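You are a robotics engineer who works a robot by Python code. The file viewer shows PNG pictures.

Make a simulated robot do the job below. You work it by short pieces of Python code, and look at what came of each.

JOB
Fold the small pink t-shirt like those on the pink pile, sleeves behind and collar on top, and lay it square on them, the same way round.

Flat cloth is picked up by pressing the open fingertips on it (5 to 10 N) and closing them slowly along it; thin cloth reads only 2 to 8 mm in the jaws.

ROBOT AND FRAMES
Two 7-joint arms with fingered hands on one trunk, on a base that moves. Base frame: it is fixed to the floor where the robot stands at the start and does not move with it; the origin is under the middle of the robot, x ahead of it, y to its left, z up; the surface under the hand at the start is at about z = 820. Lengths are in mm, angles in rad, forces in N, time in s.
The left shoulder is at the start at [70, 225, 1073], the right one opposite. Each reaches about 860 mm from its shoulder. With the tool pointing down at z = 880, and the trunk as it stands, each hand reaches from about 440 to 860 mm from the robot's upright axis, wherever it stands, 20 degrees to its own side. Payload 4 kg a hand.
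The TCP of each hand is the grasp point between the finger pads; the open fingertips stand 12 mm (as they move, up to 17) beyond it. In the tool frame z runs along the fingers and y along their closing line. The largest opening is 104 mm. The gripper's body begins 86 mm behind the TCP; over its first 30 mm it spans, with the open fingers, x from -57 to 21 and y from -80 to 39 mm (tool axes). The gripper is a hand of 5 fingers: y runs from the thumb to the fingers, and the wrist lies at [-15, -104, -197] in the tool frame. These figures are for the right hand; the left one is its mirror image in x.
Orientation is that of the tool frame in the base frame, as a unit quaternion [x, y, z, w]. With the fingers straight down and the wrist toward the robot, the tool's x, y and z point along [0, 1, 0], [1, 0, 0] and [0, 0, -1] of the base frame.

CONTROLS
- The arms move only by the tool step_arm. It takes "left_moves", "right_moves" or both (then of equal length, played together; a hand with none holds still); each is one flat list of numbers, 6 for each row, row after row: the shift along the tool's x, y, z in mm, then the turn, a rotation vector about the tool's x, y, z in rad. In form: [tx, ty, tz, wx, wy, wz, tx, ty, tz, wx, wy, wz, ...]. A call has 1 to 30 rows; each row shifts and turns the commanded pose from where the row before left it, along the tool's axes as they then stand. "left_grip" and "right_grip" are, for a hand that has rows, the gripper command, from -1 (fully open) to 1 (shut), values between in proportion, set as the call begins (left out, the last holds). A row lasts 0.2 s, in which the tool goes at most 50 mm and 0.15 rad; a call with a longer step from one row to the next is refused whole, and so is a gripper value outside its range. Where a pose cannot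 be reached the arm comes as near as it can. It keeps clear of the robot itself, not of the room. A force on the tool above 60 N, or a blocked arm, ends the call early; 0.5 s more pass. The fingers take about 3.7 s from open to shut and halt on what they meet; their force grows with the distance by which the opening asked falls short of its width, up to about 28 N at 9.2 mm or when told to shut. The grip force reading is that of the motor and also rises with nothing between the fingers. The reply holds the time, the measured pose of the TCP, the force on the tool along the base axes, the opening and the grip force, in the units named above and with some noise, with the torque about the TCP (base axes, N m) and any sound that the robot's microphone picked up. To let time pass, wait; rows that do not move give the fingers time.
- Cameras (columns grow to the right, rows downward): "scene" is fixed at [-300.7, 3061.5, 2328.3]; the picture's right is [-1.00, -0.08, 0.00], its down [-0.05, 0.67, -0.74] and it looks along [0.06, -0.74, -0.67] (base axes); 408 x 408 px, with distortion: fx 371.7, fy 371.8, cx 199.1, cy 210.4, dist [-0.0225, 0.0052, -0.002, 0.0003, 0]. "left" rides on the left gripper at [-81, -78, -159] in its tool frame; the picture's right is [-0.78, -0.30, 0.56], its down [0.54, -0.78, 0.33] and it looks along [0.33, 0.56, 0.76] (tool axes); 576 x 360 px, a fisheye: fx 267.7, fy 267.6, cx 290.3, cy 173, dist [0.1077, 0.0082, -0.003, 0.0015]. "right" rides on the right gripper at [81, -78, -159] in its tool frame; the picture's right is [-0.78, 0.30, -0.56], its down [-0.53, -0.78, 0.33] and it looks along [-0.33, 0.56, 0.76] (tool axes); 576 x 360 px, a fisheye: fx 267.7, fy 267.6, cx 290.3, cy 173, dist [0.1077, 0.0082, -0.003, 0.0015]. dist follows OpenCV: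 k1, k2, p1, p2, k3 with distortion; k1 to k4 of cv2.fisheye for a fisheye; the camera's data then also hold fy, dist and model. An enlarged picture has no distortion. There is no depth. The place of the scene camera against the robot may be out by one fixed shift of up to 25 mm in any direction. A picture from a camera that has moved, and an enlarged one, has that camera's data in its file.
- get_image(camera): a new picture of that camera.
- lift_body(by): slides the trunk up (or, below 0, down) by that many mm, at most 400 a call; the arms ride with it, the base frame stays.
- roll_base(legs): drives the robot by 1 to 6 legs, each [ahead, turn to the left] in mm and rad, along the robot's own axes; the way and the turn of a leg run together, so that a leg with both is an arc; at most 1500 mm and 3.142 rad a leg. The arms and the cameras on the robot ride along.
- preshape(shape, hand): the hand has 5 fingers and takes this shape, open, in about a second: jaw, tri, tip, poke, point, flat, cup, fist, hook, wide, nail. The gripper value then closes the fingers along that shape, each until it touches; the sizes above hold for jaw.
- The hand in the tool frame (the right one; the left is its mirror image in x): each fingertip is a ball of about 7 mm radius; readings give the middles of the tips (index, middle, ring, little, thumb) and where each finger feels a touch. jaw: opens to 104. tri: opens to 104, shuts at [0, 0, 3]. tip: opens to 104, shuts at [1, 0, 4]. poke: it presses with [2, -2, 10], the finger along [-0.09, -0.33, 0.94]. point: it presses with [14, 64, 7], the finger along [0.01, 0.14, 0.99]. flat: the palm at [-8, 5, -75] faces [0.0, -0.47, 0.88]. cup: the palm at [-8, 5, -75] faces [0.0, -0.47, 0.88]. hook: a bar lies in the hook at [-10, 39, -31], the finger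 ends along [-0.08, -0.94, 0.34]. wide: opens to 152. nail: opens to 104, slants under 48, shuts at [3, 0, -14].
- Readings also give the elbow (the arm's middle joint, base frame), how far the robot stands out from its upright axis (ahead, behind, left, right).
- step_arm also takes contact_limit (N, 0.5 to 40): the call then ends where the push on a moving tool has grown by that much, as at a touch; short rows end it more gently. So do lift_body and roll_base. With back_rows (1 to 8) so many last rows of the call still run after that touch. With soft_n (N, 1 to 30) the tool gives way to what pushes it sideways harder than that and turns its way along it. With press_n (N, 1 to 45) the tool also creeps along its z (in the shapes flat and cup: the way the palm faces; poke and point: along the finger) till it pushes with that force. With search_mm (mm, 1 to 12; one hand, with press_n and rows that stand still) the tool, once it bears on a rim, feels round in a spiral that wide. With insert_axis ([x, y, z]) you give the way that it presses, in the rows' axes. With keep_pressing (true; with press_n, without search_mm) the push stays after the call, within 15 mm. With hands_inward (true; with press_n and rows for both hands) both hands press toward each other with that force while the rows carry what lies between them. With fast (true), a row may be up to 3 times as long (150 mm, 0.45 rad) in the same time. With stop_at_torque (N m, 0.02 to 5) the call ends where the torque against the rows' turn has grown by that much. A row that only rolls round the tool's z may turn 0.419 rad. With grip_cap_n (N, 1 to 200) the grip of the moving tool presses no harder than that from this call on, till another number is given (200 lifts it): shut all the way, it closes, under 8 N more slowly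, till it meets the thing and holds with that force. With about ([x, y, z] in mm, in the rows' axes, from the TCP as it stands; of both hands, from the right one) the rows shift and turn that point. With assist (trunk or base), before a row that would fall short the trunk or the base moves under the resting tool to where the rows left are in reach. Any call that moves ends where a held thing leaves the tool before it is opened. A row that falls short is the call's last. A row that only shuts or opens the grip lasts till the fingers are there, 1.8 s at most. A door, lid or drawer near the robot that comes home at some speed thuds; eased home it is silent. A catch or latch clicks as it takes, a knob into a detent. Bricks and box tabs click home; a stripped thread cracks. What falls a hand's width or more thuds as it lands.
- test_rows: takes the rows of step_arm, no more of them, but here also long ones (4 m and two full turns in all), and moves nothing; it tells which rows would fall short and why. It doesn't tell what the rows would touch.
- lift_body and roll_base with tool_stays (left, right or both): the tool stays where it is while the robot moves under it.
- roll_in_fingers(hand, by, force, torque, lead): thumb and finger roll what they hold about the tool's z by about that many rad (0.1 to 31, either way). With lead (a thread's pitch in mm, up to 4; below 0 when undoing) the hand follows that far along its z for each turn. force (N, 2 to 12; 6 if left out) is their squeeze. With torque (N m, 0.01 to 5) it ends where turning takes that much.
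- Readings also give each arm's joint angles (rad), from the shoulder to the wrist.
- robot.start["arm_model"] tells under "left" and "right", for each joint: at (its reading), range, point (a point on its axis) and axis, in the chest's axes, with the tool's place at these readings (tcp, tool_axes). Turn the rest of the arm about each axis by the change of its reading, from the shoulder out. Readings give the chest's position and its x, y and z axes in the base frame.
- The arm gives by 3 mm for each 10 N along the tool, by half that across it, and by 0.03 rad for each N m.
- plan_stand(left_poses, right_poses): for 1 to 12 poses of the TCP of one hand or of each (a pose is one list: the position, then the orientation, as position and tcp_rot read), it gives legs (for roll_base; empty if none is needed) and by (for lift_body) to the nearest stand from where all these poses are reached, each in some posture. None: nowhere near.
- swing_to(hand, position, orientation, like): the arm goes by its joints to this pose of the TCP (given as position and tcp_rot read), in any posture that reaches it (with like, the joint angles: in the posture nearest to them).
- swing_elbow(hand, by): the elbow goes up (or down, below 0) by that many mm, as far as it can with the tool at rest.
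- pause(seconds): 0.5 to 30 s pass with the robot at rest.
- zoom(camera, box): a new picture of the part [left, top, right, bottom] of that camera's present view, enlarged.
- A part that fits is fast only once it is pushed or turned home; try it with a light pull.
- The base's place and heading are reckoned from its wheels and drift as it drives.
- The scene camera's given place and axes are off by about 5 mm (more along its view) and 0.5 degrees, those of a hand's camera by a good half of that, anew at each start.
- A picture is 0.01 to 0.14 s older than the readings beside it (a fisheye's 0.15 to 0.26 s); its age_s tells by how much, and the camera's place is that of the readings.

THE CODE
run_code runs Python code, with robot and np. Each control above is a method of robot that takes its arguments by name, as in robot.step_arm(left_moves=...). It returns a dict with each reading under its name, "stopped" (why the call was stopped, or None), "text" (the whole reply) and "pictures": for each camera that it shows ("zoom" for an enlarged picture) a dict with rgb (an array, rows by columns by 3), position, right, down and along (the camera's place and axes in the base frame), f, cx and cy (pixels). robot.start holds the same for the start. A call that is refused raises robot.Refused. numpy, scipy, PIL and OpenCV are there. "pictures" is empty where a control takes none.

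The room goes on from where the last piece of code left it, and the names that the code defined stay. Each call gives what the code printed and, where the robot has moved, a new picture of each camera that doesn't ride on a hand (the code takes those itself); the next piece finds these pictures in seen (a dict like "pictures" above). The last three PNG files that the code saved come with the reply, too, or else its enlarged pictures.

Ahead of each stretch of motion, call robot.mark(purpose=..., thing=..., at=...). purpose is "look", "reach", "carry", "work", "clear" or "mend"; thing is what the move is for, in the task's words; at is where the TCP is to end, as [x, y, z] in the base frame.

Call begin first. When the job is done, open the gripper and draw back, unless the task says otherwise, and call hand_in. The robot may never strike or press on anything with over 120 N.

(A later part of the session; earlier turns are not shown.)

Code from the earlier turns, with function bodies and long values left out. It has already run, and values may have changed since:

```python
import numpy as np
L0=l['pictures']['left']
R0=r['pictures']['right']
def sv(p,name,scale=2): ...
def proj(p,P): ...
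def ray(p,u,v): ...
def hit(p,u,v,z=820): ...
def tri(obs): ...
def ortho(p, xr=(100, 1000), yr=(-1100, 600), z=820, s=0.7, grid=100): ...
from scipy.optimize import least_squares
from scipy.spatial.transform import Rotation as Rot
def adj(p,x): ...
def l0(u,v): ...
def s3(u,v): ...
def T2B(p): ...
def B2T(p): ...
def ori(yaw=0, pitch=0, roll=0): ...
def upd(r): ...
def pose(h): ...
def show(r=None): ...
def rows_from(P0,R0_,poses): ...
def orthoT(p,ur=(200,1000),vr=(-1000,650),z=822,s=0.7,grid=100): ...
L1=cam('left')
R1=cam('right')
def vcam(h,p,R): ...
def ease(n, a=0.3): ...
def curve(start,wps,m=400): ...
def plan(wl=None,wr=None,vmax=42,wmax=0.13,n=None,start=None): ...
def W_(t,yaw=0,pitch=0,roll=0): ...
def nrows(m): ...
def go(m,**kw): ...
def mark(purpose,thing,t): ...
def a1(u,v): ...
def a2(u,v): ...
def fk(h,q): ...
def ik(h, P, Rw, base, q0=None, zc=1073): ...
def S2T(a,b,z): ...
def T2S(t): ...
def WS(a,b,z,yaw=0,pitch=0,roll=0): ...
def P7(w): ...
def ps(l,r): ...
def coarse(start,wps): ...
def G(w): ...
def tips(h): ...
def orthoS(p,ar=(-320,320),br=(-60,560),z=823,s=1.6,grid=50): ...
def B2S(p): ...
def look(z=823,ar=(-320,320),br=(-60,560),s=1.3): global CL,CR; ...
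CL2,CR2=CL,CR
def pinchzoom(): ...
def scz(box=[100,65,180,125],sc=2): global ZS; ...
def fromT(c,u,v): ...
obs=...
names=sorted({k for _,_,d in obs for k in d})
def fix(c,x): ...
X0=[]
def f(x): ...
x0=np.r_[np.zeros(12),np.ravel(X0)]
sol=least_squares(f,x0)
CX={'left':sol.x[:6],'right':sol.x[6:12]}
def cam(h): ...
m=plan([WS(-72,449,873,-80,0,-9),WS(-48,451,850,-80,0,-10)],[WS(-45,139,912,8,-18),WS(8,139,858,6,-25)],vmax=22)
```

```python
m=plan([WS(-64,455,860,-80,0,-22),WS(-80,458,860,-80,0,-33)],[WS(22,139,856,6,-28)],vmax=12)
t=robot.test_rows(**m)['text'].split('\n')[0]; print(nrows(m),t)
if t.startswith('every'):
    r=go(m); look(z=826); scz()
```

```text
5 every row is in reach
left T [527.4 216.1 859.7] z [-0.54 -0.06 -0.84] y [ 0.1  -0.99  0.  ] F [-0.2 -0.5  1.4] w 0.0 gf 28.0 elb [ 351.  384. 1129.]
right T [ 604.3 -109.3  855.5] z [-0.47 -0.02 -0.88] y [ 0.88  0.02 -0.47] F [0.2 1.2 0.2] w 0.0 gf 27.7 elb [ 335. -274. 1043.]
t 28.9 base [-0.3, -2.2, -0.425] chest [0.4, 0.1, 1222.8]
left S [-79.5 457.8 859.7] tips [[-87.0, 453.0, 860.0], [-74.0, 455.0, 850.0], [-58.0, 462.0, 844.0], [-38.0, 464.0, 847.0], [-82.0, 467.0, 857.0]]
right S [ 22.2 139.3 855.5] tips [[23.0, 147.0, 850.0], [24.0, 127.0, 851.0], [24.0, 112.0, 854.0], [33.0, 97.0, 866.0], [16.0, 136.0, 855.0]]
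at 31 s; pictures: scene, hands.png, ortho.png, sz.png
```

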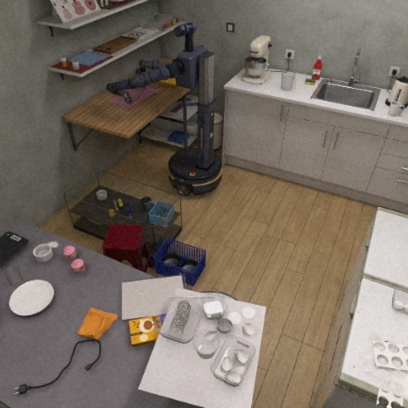

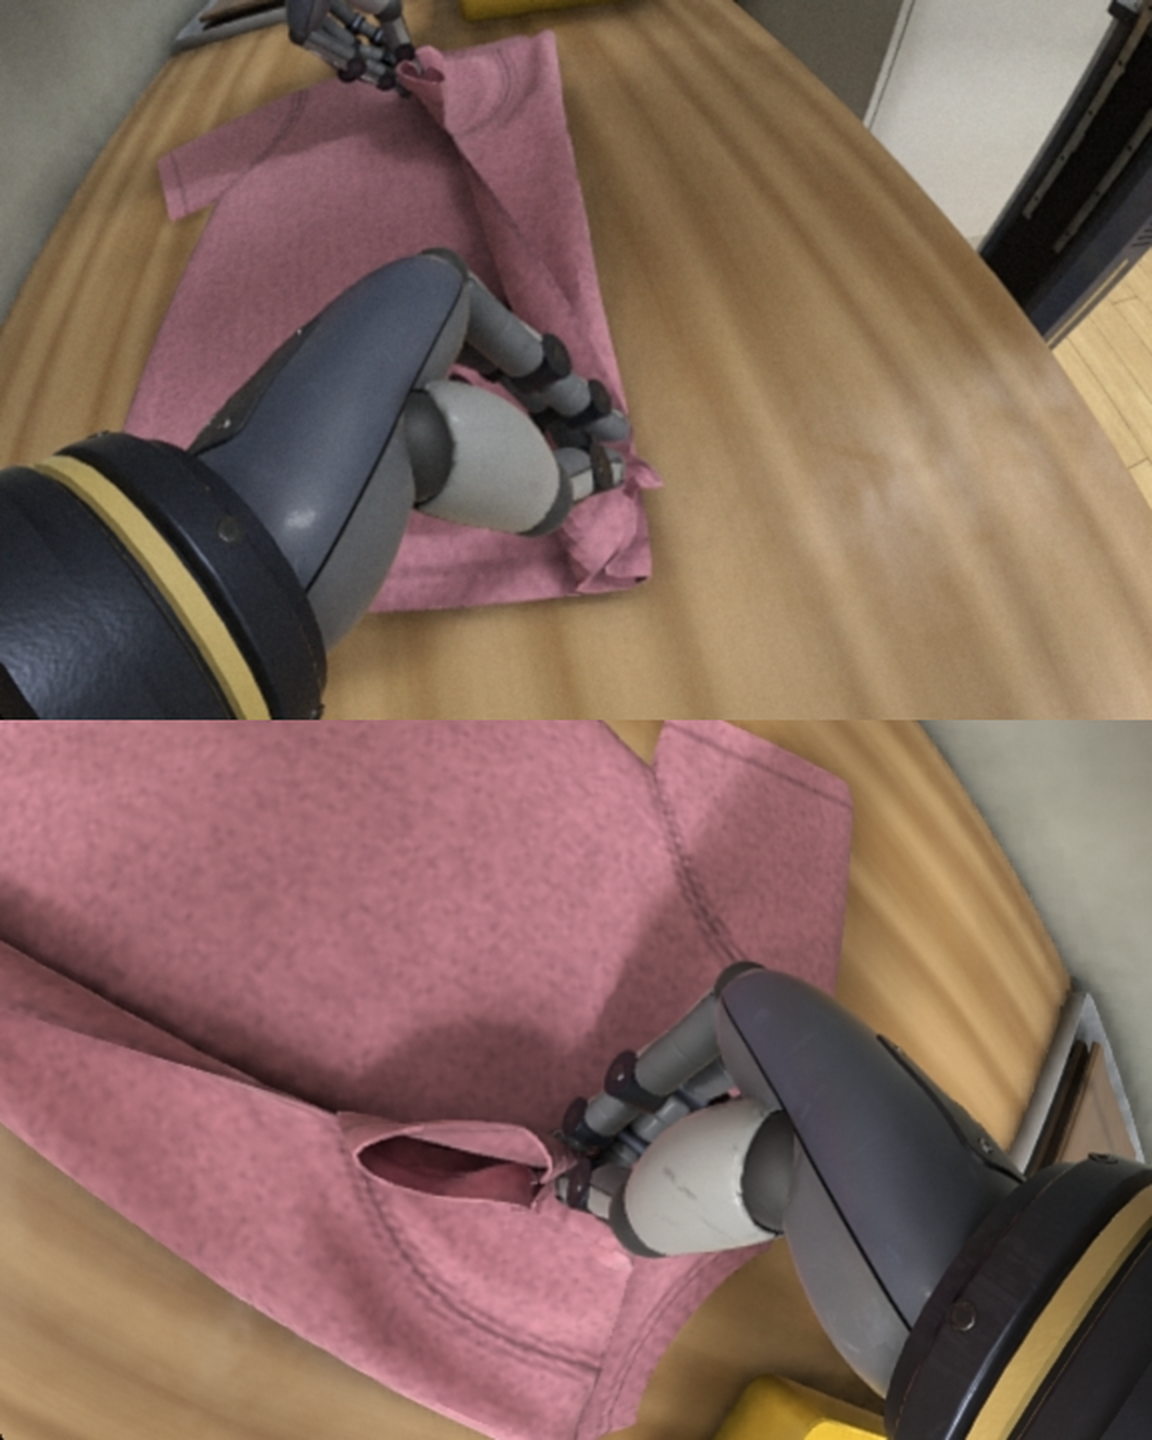

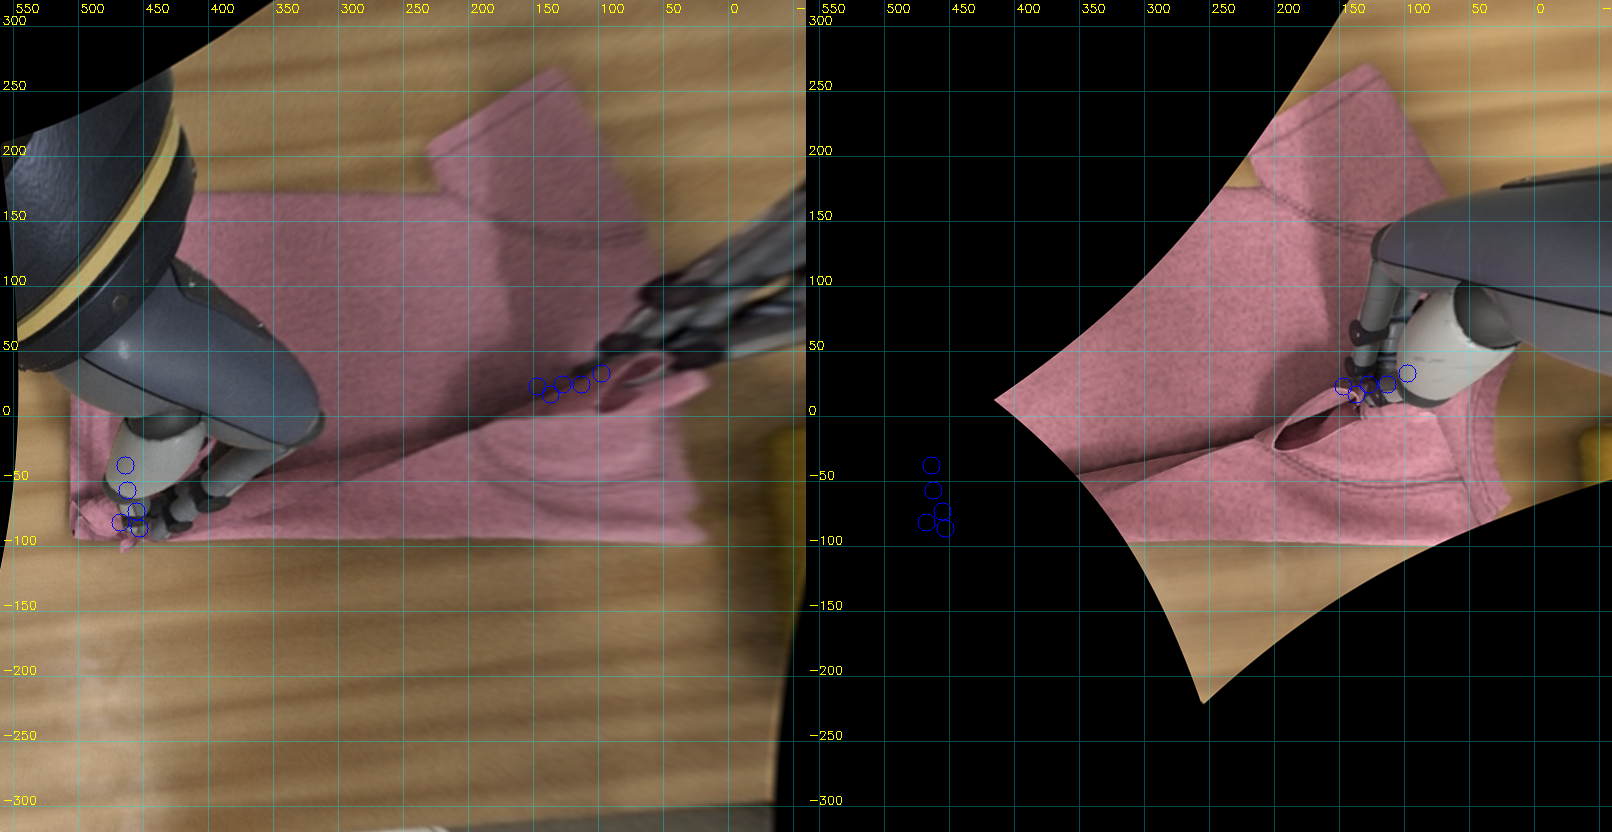

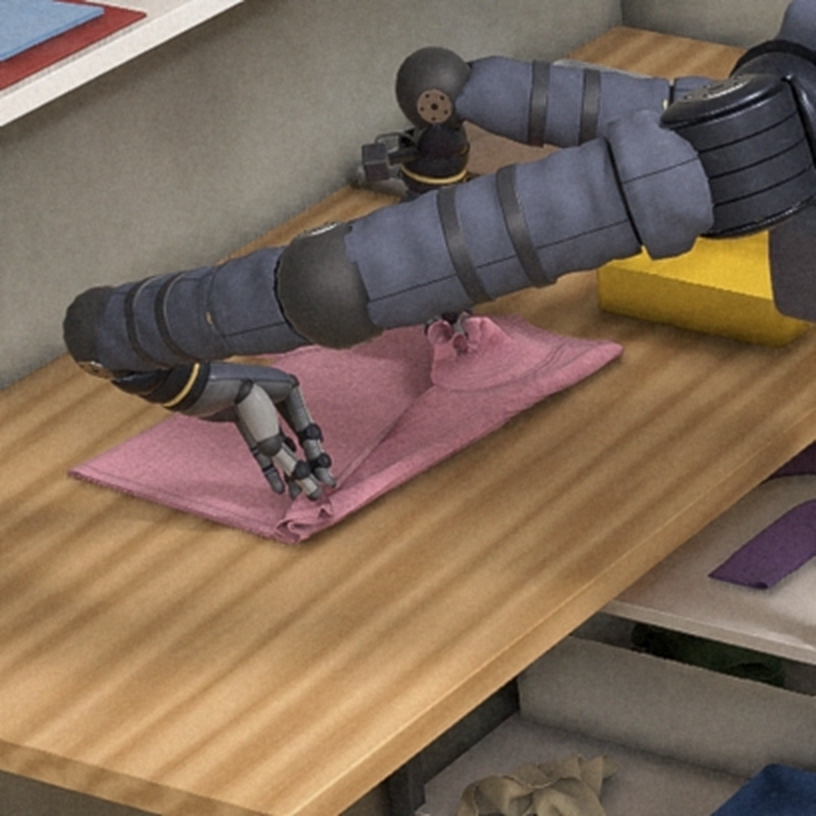

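```python
mark("clear","near hem corner",S2T(0,466,900))
m=plan([WS(-66,464,863,-80,0,-31)],None,n=5)
r=go(m,left_grip=G(42))
m=plan([WS(-35,466,880,-80,0,-22),WS(10,466,905,-80,0,-8)],None,vmax=22)
r=go(m); look(z=826); scz()
```

```text
left T [541.5 221.4 862.7] z [-0.51 -0.05 -0.86] y [ 0.09 -1.    0.  ] F [-1.8  0.   1.2] w 43.4 gf 0.0 elb [ 356.  376. 1131.]
right T [ 604.2 -109.4  855.6] z [-0.47 -0.02 -0.89] y [ 0.88  0.02 -0.47] F [-0.4  1.   0.6] w 0.0 gf 28.2 elb [ 334. -274. 1043.]
t 32.4 base [-0.3, -2.2, -0.425] chest [0.3, 0.1, 1222.8]
left T [617.6 217.8 905.2] z [-0.14 -0.01 -0.99] y [ 0.1 -1.  -0. ] F [-2.9 -0.9 -0.1] w 43.4 gf 0.0 elb [ 354.  396. 1166.]
right T [ 604.2 -109.4  855.5] z [-0.47 -0.02 -0.89] y [ 0.88  0.02 -0.47] F [-0.5  1.   0.5] w 0.0 gf 28.1 elb [ 334. -274. 1043.]
t 34.0 base [-0.3, -2.2, -0.425] chest [0.3, 0.1, 1223.0]
left S [ 10.3 466.5 905.2] tips [[8.0, 438.0, 902.0], [26.0, 440.0, 900.0], [42.0, 443.0, 902.0], [59.0, 444.0, 911.0], [5.0, 495.0, 902.0]]
right S [ 22.1 139.2 855.5] tips [[22.0, 146.0, 852.0], [24.0, 127.0, 851.0], [24.0, 112.0, 854.0], [33.0, 97.0, 866.0], [16.0, 136.0, 855.0]]
at 34 s; pictures: scene, hands.png, ortho.png, sz.png
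```

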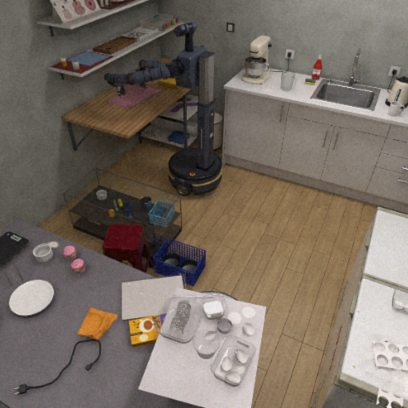

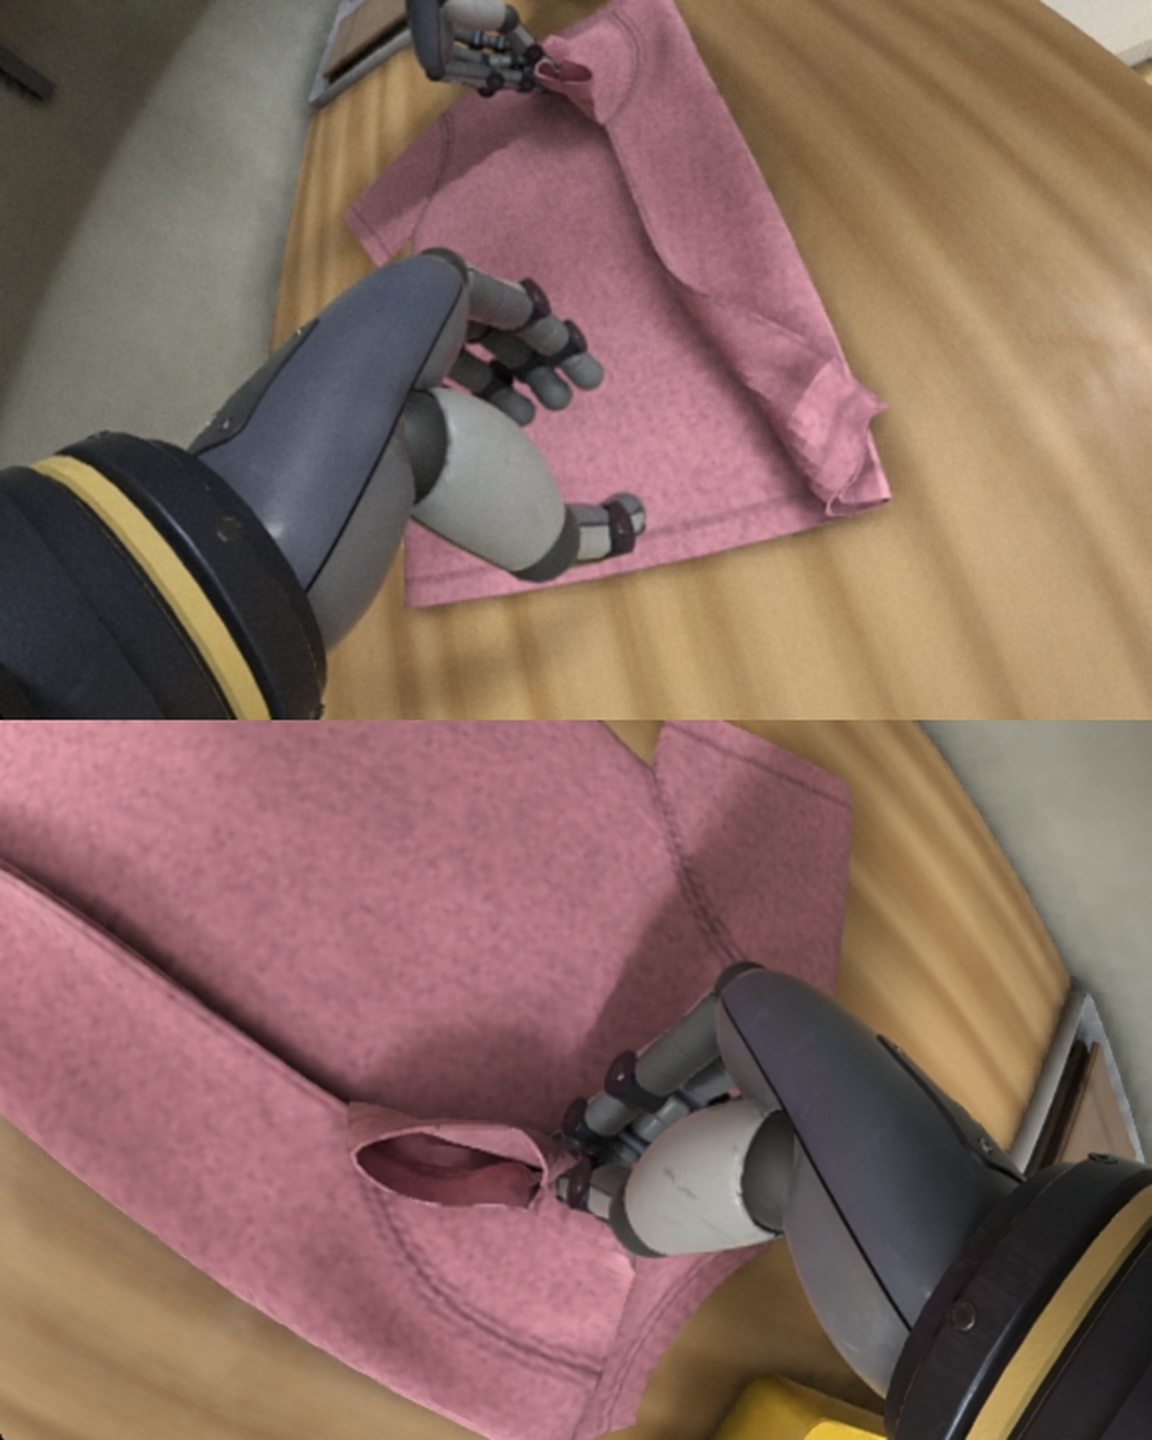

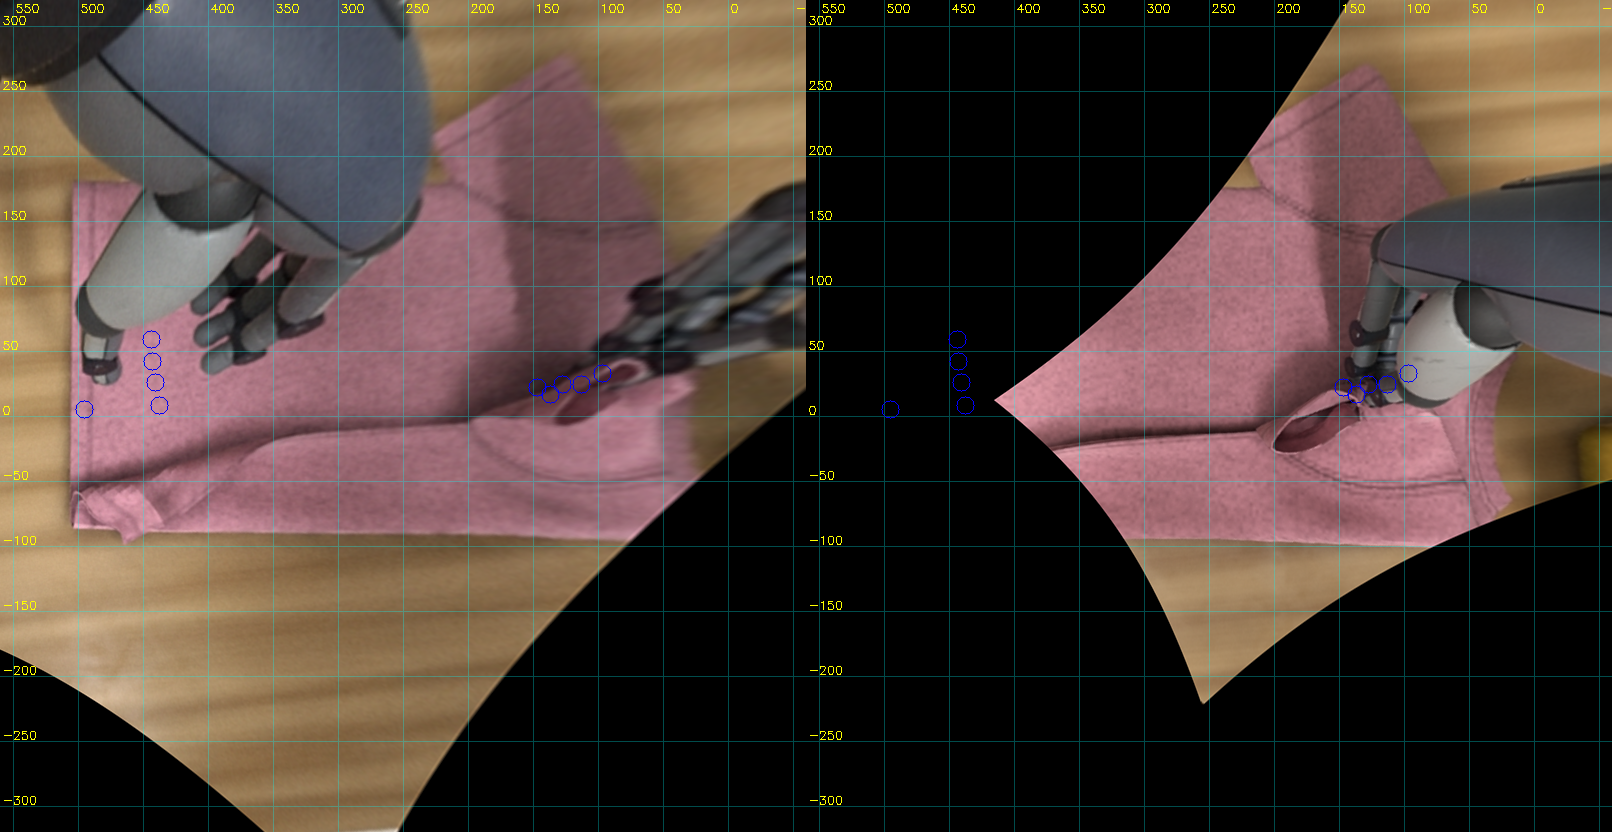

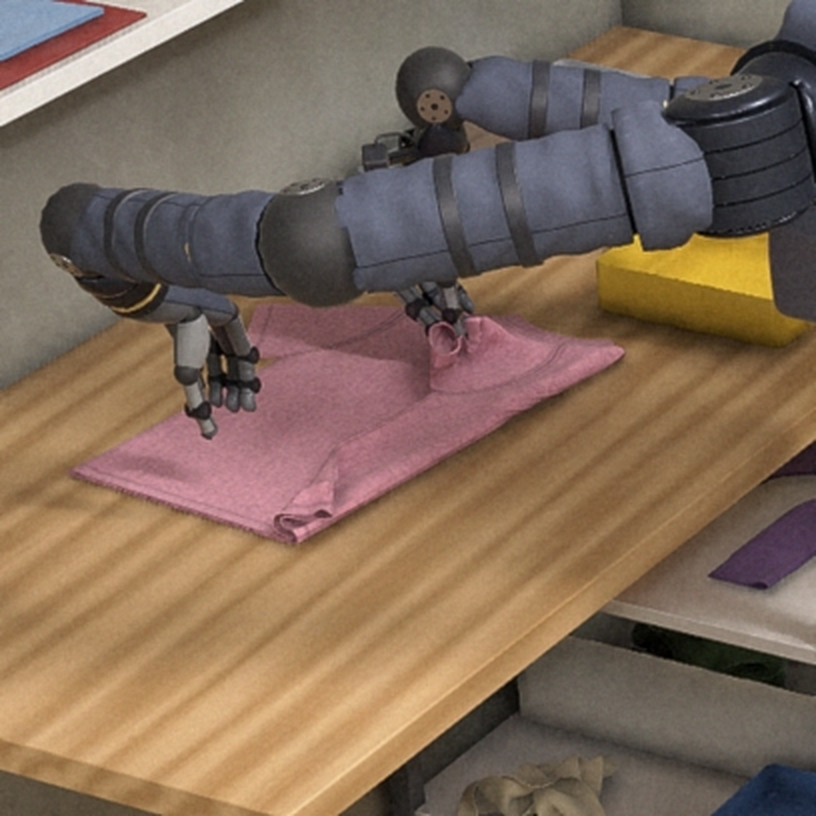

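```python
ZA=fix(robot.zoom(camera="left", box=[330,130,470,270])['pictures']['zoom'],CX['left']); sv(ZA,'za.png',2)
scz([118,98,146,126],2)
```

```text
at 34 s; pictures: za.png, sz.png
```

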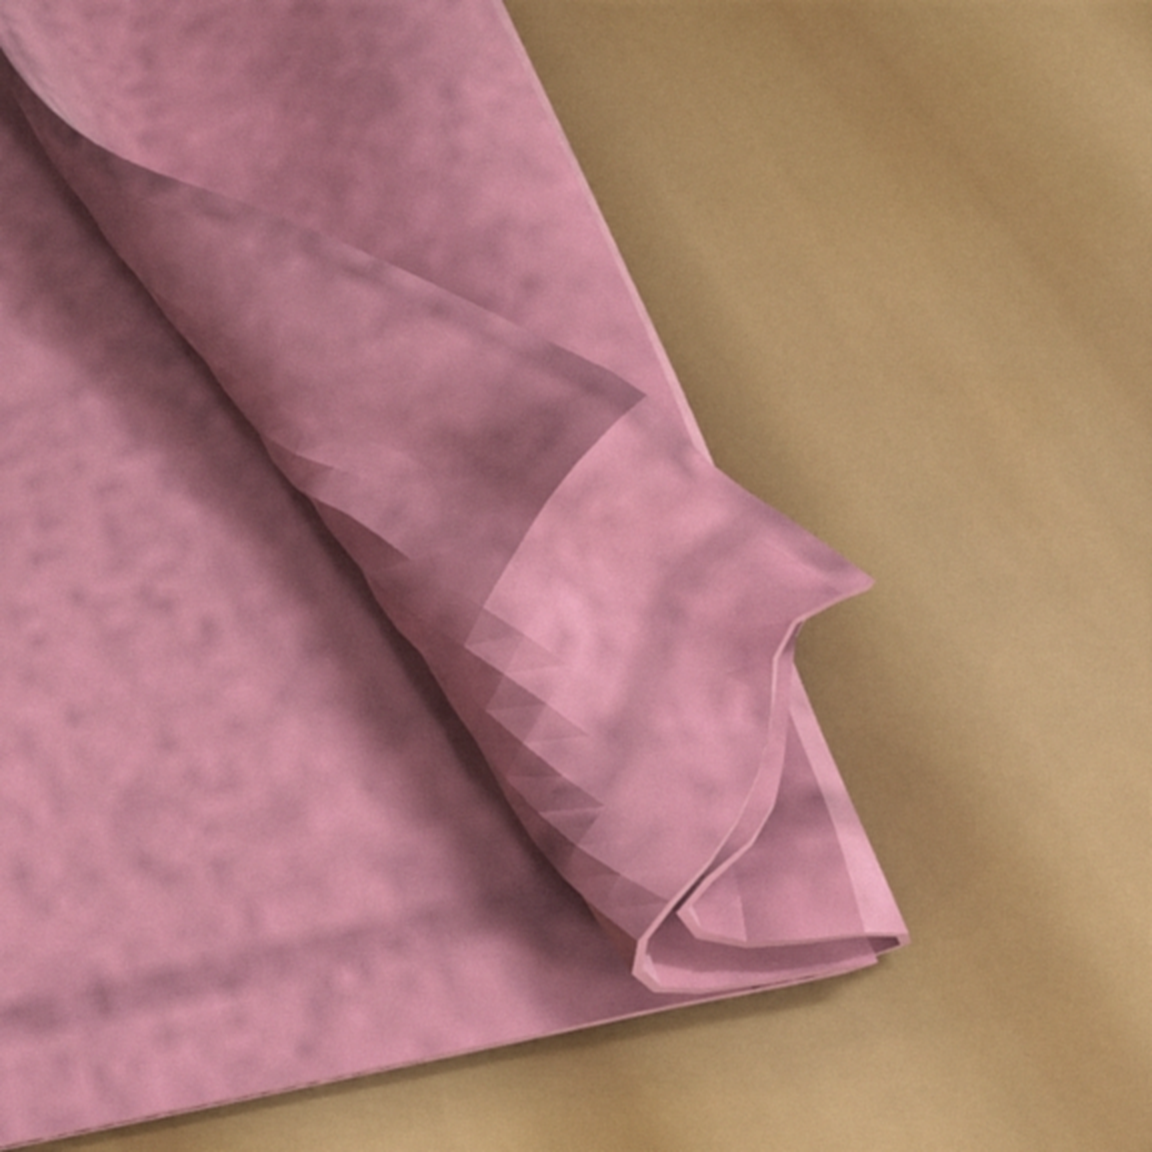

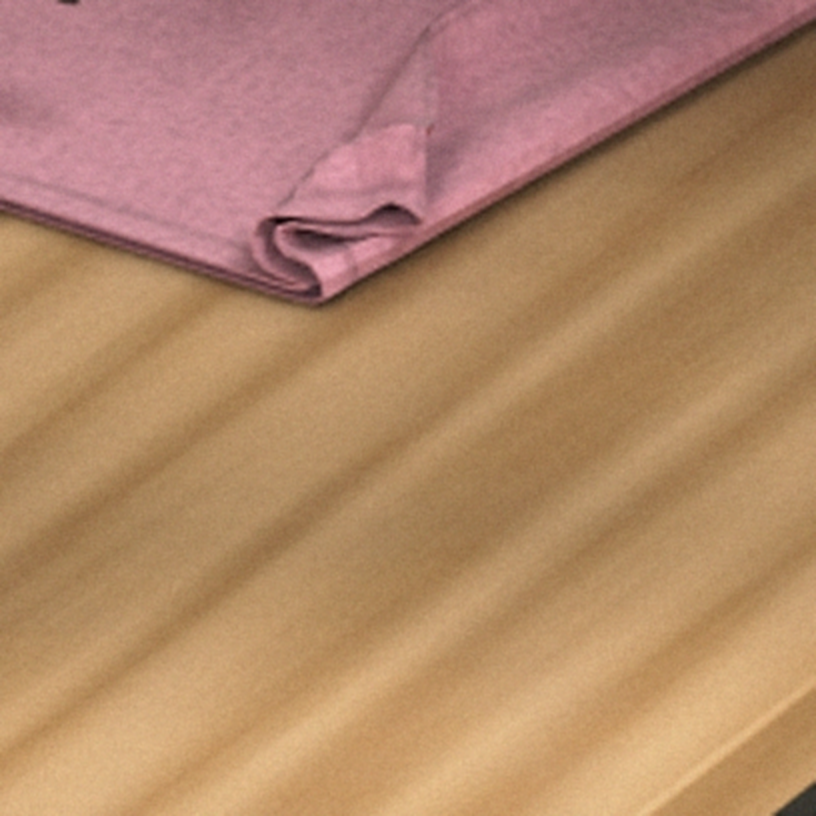

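```python
def zA(u,v): return (ZA,u/2-.25,v/2-.25)
def zS(u,v): return (ZS,u/2-.25,v/2-.25)
ref=hit(*zA(905,945),824); print('fold corner',B2S(ref).round(1)); off=proj(ZS,ref)*2+.5-np.array([325,299]); print(off)
for k,(a,b) in {'corner':((873,582),(425,225)),'ridge':((644,396),(428,124)),'curl':((636,972),(254,245)),'bump':((795,625),(385,205))}.items():
    X,e=tri([zA(*a),zS(*(np.array(b)+off))]); print(k,B2S(X).round(1),np.round(e,1))
```

```text
fold corner [-85.6 505.3 824. ]
[-11.67851021   5.92600036]
corner [-97.2 469.2 836.3] [0.6 0.5]
ridge [-81.8 446.3 855.5] [0.5 0.4]
curl [-58.2 503.6 834.1] [0.4 0.2]
bump [-86.8 473.6 842.2] [1.  0.9]
at 34 s; pictures: none, as the robot has not moved
```

```python
mark("mend","curled hem corner of the small pink t-shirt",S2T(15,476,843))
m=plan([WS(-70,458,892,-78),WS(-135,452,872,-77),WS(-146,450,843,-76)],None,vmax=30)
r=go(m,left_grip=G(20))
m=plan([WS(-90,456,842,-76),WS(12,476,842,-76)],None,vmax=14)
r=go(m); look(z=826); scz([110,90,156,126])
```

```text
left T [459.5 213.3 842.4] z [-0.  0. -1.] y [ 0.16 -0.99 -0.  ] F [-0.9  0.5  2. ] w 19.6 gf 0.1 elb [ 244.  503. 1169.]
right T [ 604.3 -109.5  855.6] z [-0.47 -0.02 -0.89] y [ 0.88  0.02 -0.47] F [0.3 1.1 0.2] w 0.0 gf 27.9 elb [ 334. -274. 1043.]
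t 36.2 base [-0.3, -2.2, -0.425] chest [0.2, 0.0, 1222.9]
left T [620.  227.1 842.9] z [-0.  0. -1.] y [ 0.16 -0.99 -0.  ] F [-2.3  0.  -0.1] w 20.6 gf 0.1 elb [ 335.  414. 1141.]
right T [ 604.2 -109.4  855.4] z [-0.47 -0.02 -0.89] y [ 0.88  0.02 -0.47] F [0.2 1.5 0.7] w 0.0 gf 27.7 elb [ 334. -274. 1043.]
t 40.0 base [-0.3, -2.2, -0.425] chest [0.4, 0.0, 1222.7]
left S [ 12.  475.9 842.9] tips [[10.0, 458.0, 839.0], [27.0, 461.0, 839.0], [42.0, 465.0, 843.0], [59.0, 467.0, 855.0], [7.0, 493.0, 840.0]]
right S [ 22.1 139.2 855.4] tips [[22.0, 146.0, 852.0], [24.0, 127.0, 851.0], [24.0, 112.0, 854.0], [33.0, 97.0, 866.0], [16.0, 136.0, 855.0]]
at 40 s; pictures: scene, hands.png, ortho.png, sz.png
```

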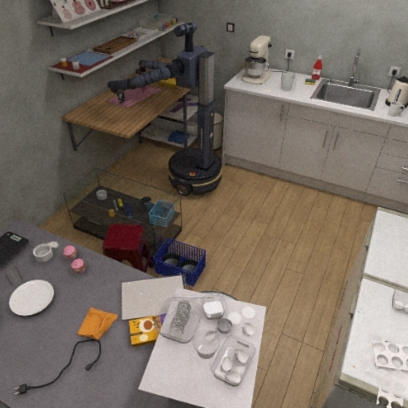

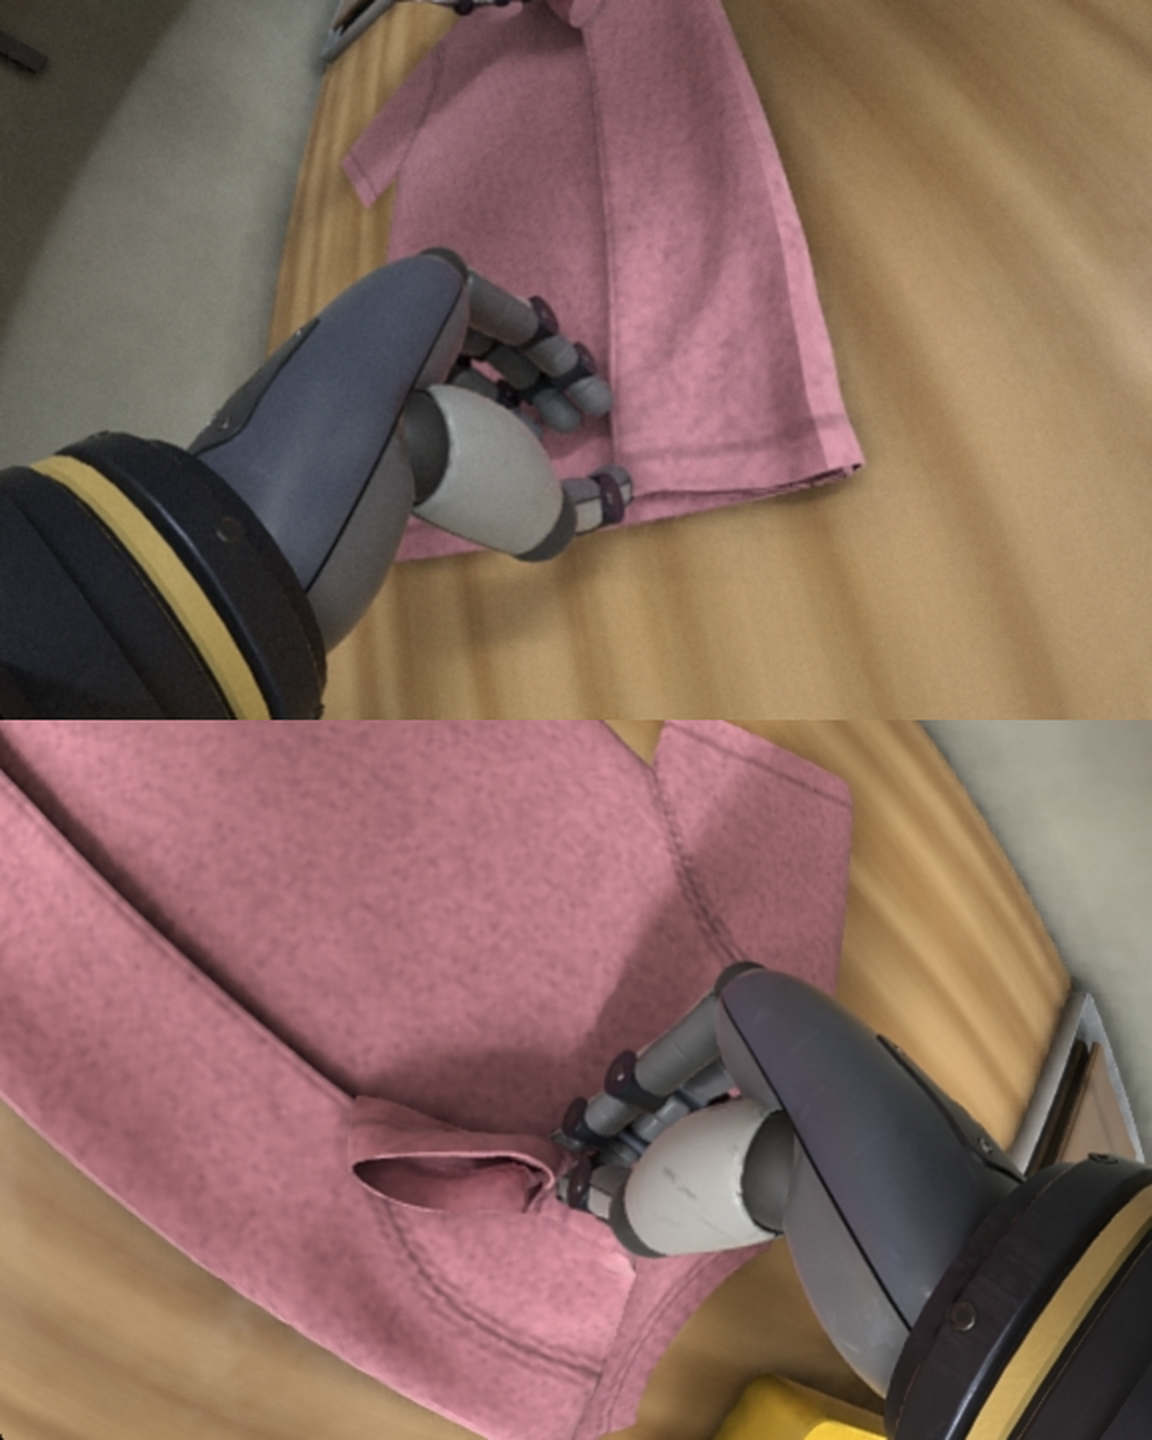

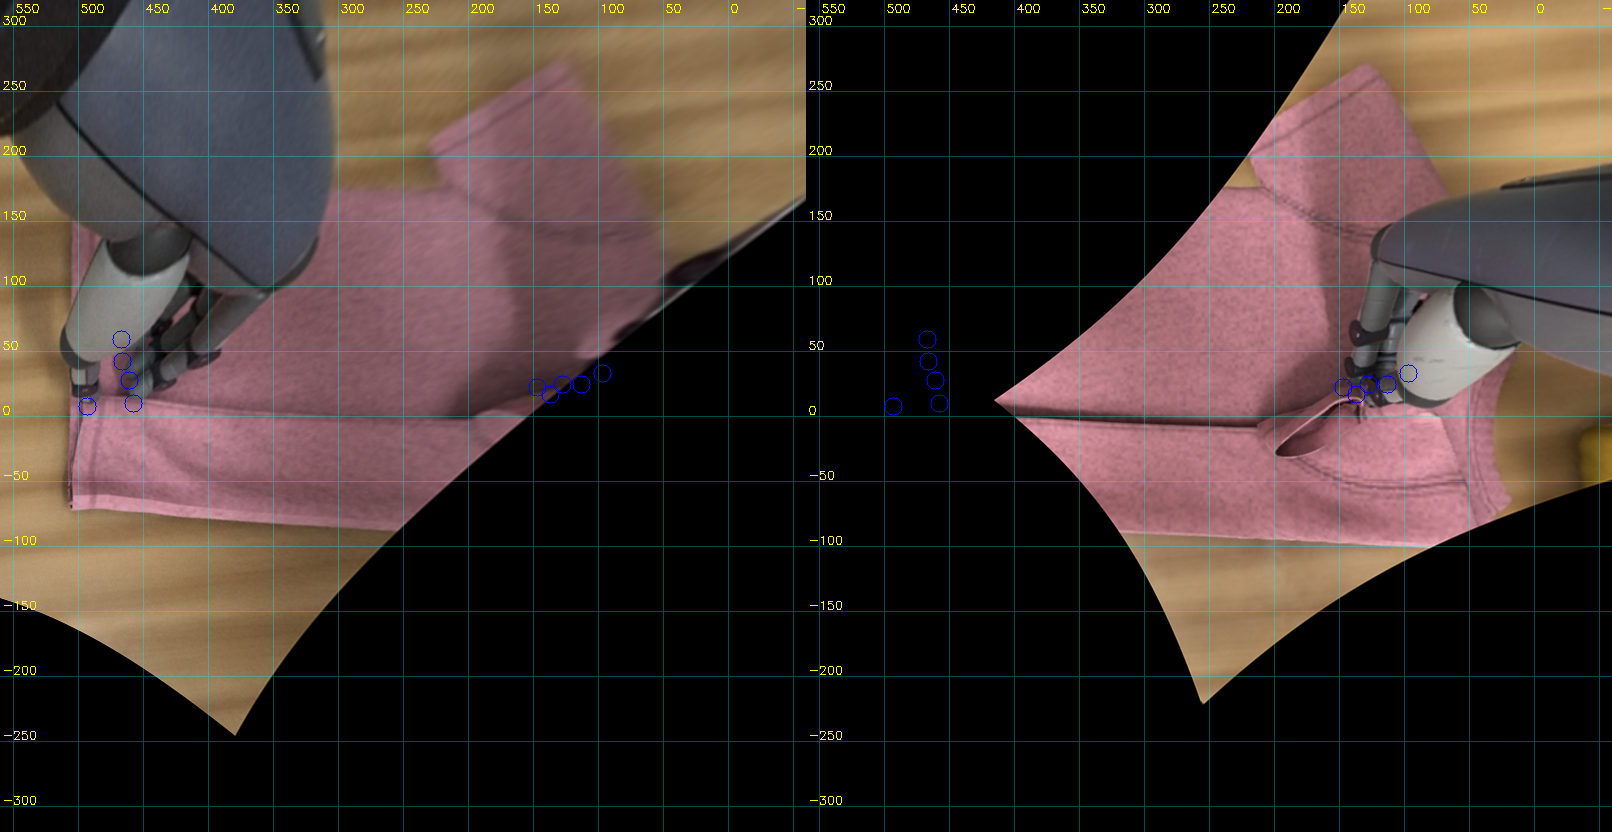

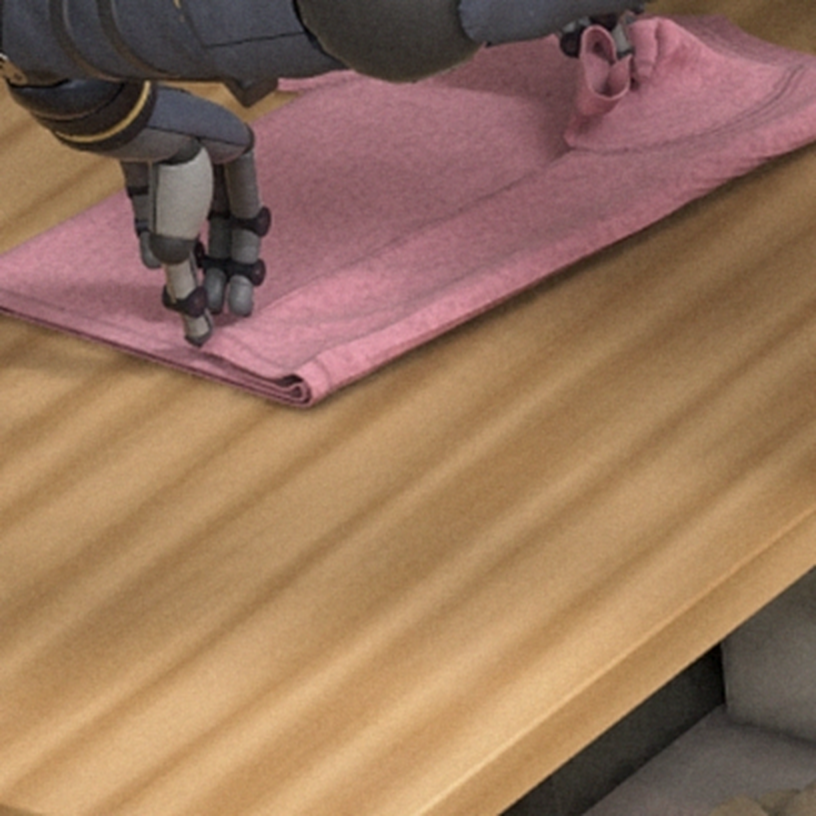

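```python
ZA=fix(robot.zoom(camera="left", box=[300,150,450,300])['pictures']['zoom'],CX['left']); sv(ZA,'za.png',2)
scz([118,98,140,120],2)
```

```text
at 40 s; pictures: za.png, sz.png
```

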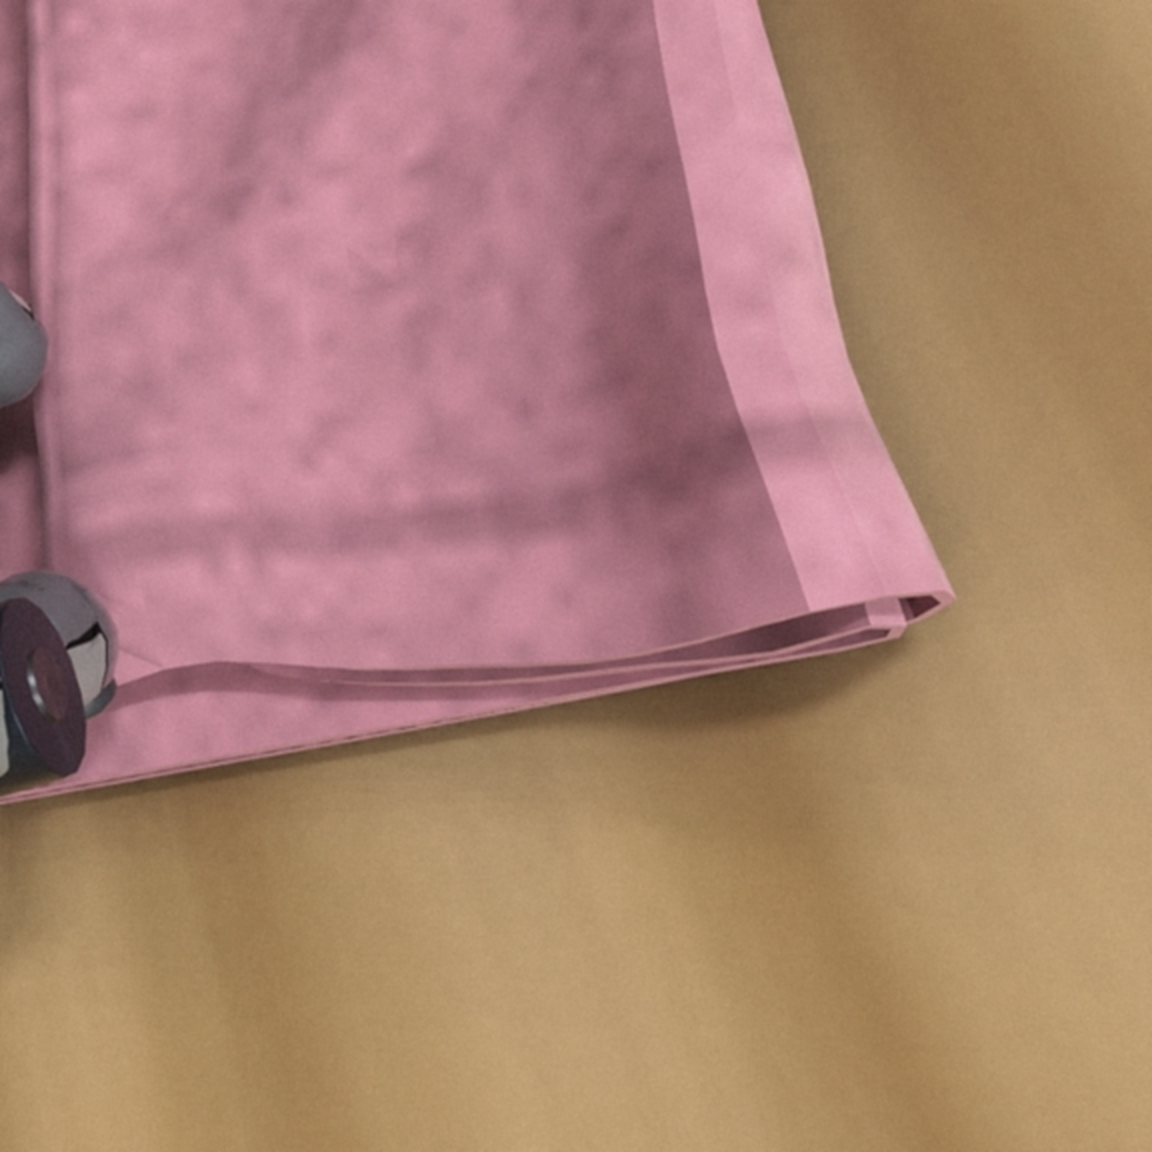

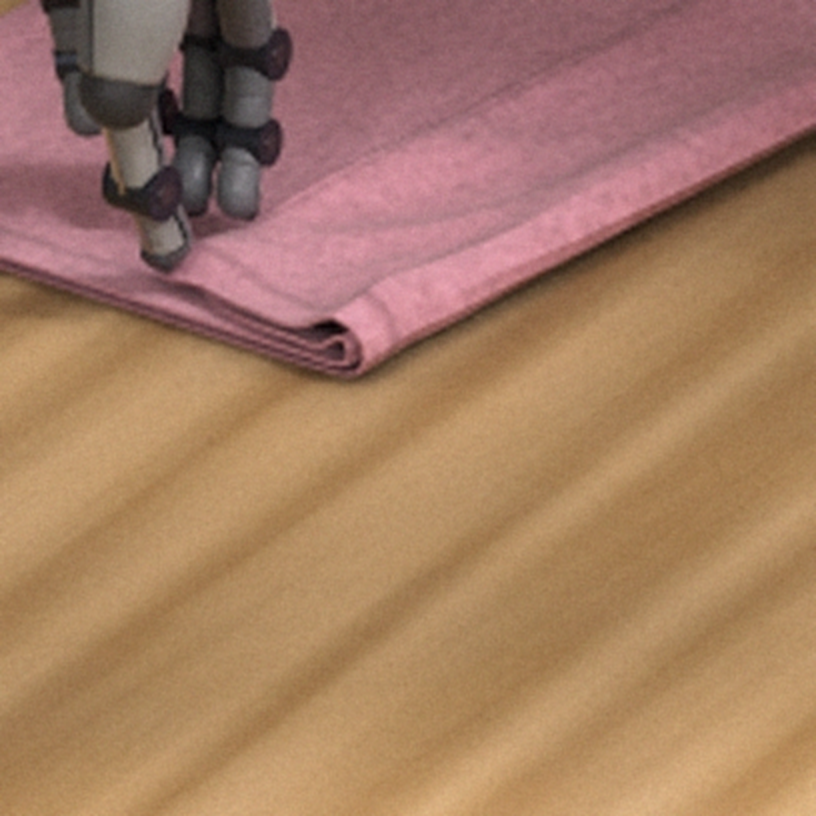

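```python
mark("mend","near fold at the hem of the small pink t-shirt",S2T(-62,468,842))
m=plan([WS(-62,468,842,-80)],None,vmax=14)
r=go(m); look(z=828); scz([110,90,156,126])
```

```text
left T [545.9 224.7 842. ] z [ 0.   -0.01 -1.  ] y [ 0.11 -0.99  0.01] F [0.3 0.3 1.1] w 20.6 gf 0.1 elb [ 292.  465. 1151.]
right T [ 604.3 -109.4  855.6] z [-0.47 -0.02 -0.89] y [ 0.88  0.02 -0.47] F [0.7 1.5 0.6] w 0.0 gf 27.9 elb [ 335. -274. 1043.]
t 42.0 base [-0.3, -2.2, -0.425] chest [0.3, 0.1, 1222.0]
left S [-61.7 467.9 842. ] tips [[-65.0, 450.0, 838.0], [-47.0, 452.0, 838.0], [-32.0, 456.0, 842.0], [-16.0, 456.0, 854.0], [-65.0, 485.0, 838.0]]
right S [ 22.2 139.2 855.6] tips [[22.0, 146.0, 852.0], [24.0, 127.0, 851.0], [24.0, 112.0, 854.0], [33.0, 97.0, 866.0], [16.0, 136.0, 855.0]]
at 42 s; pictures: scene, hands.png, ortho.png, sz.png
```

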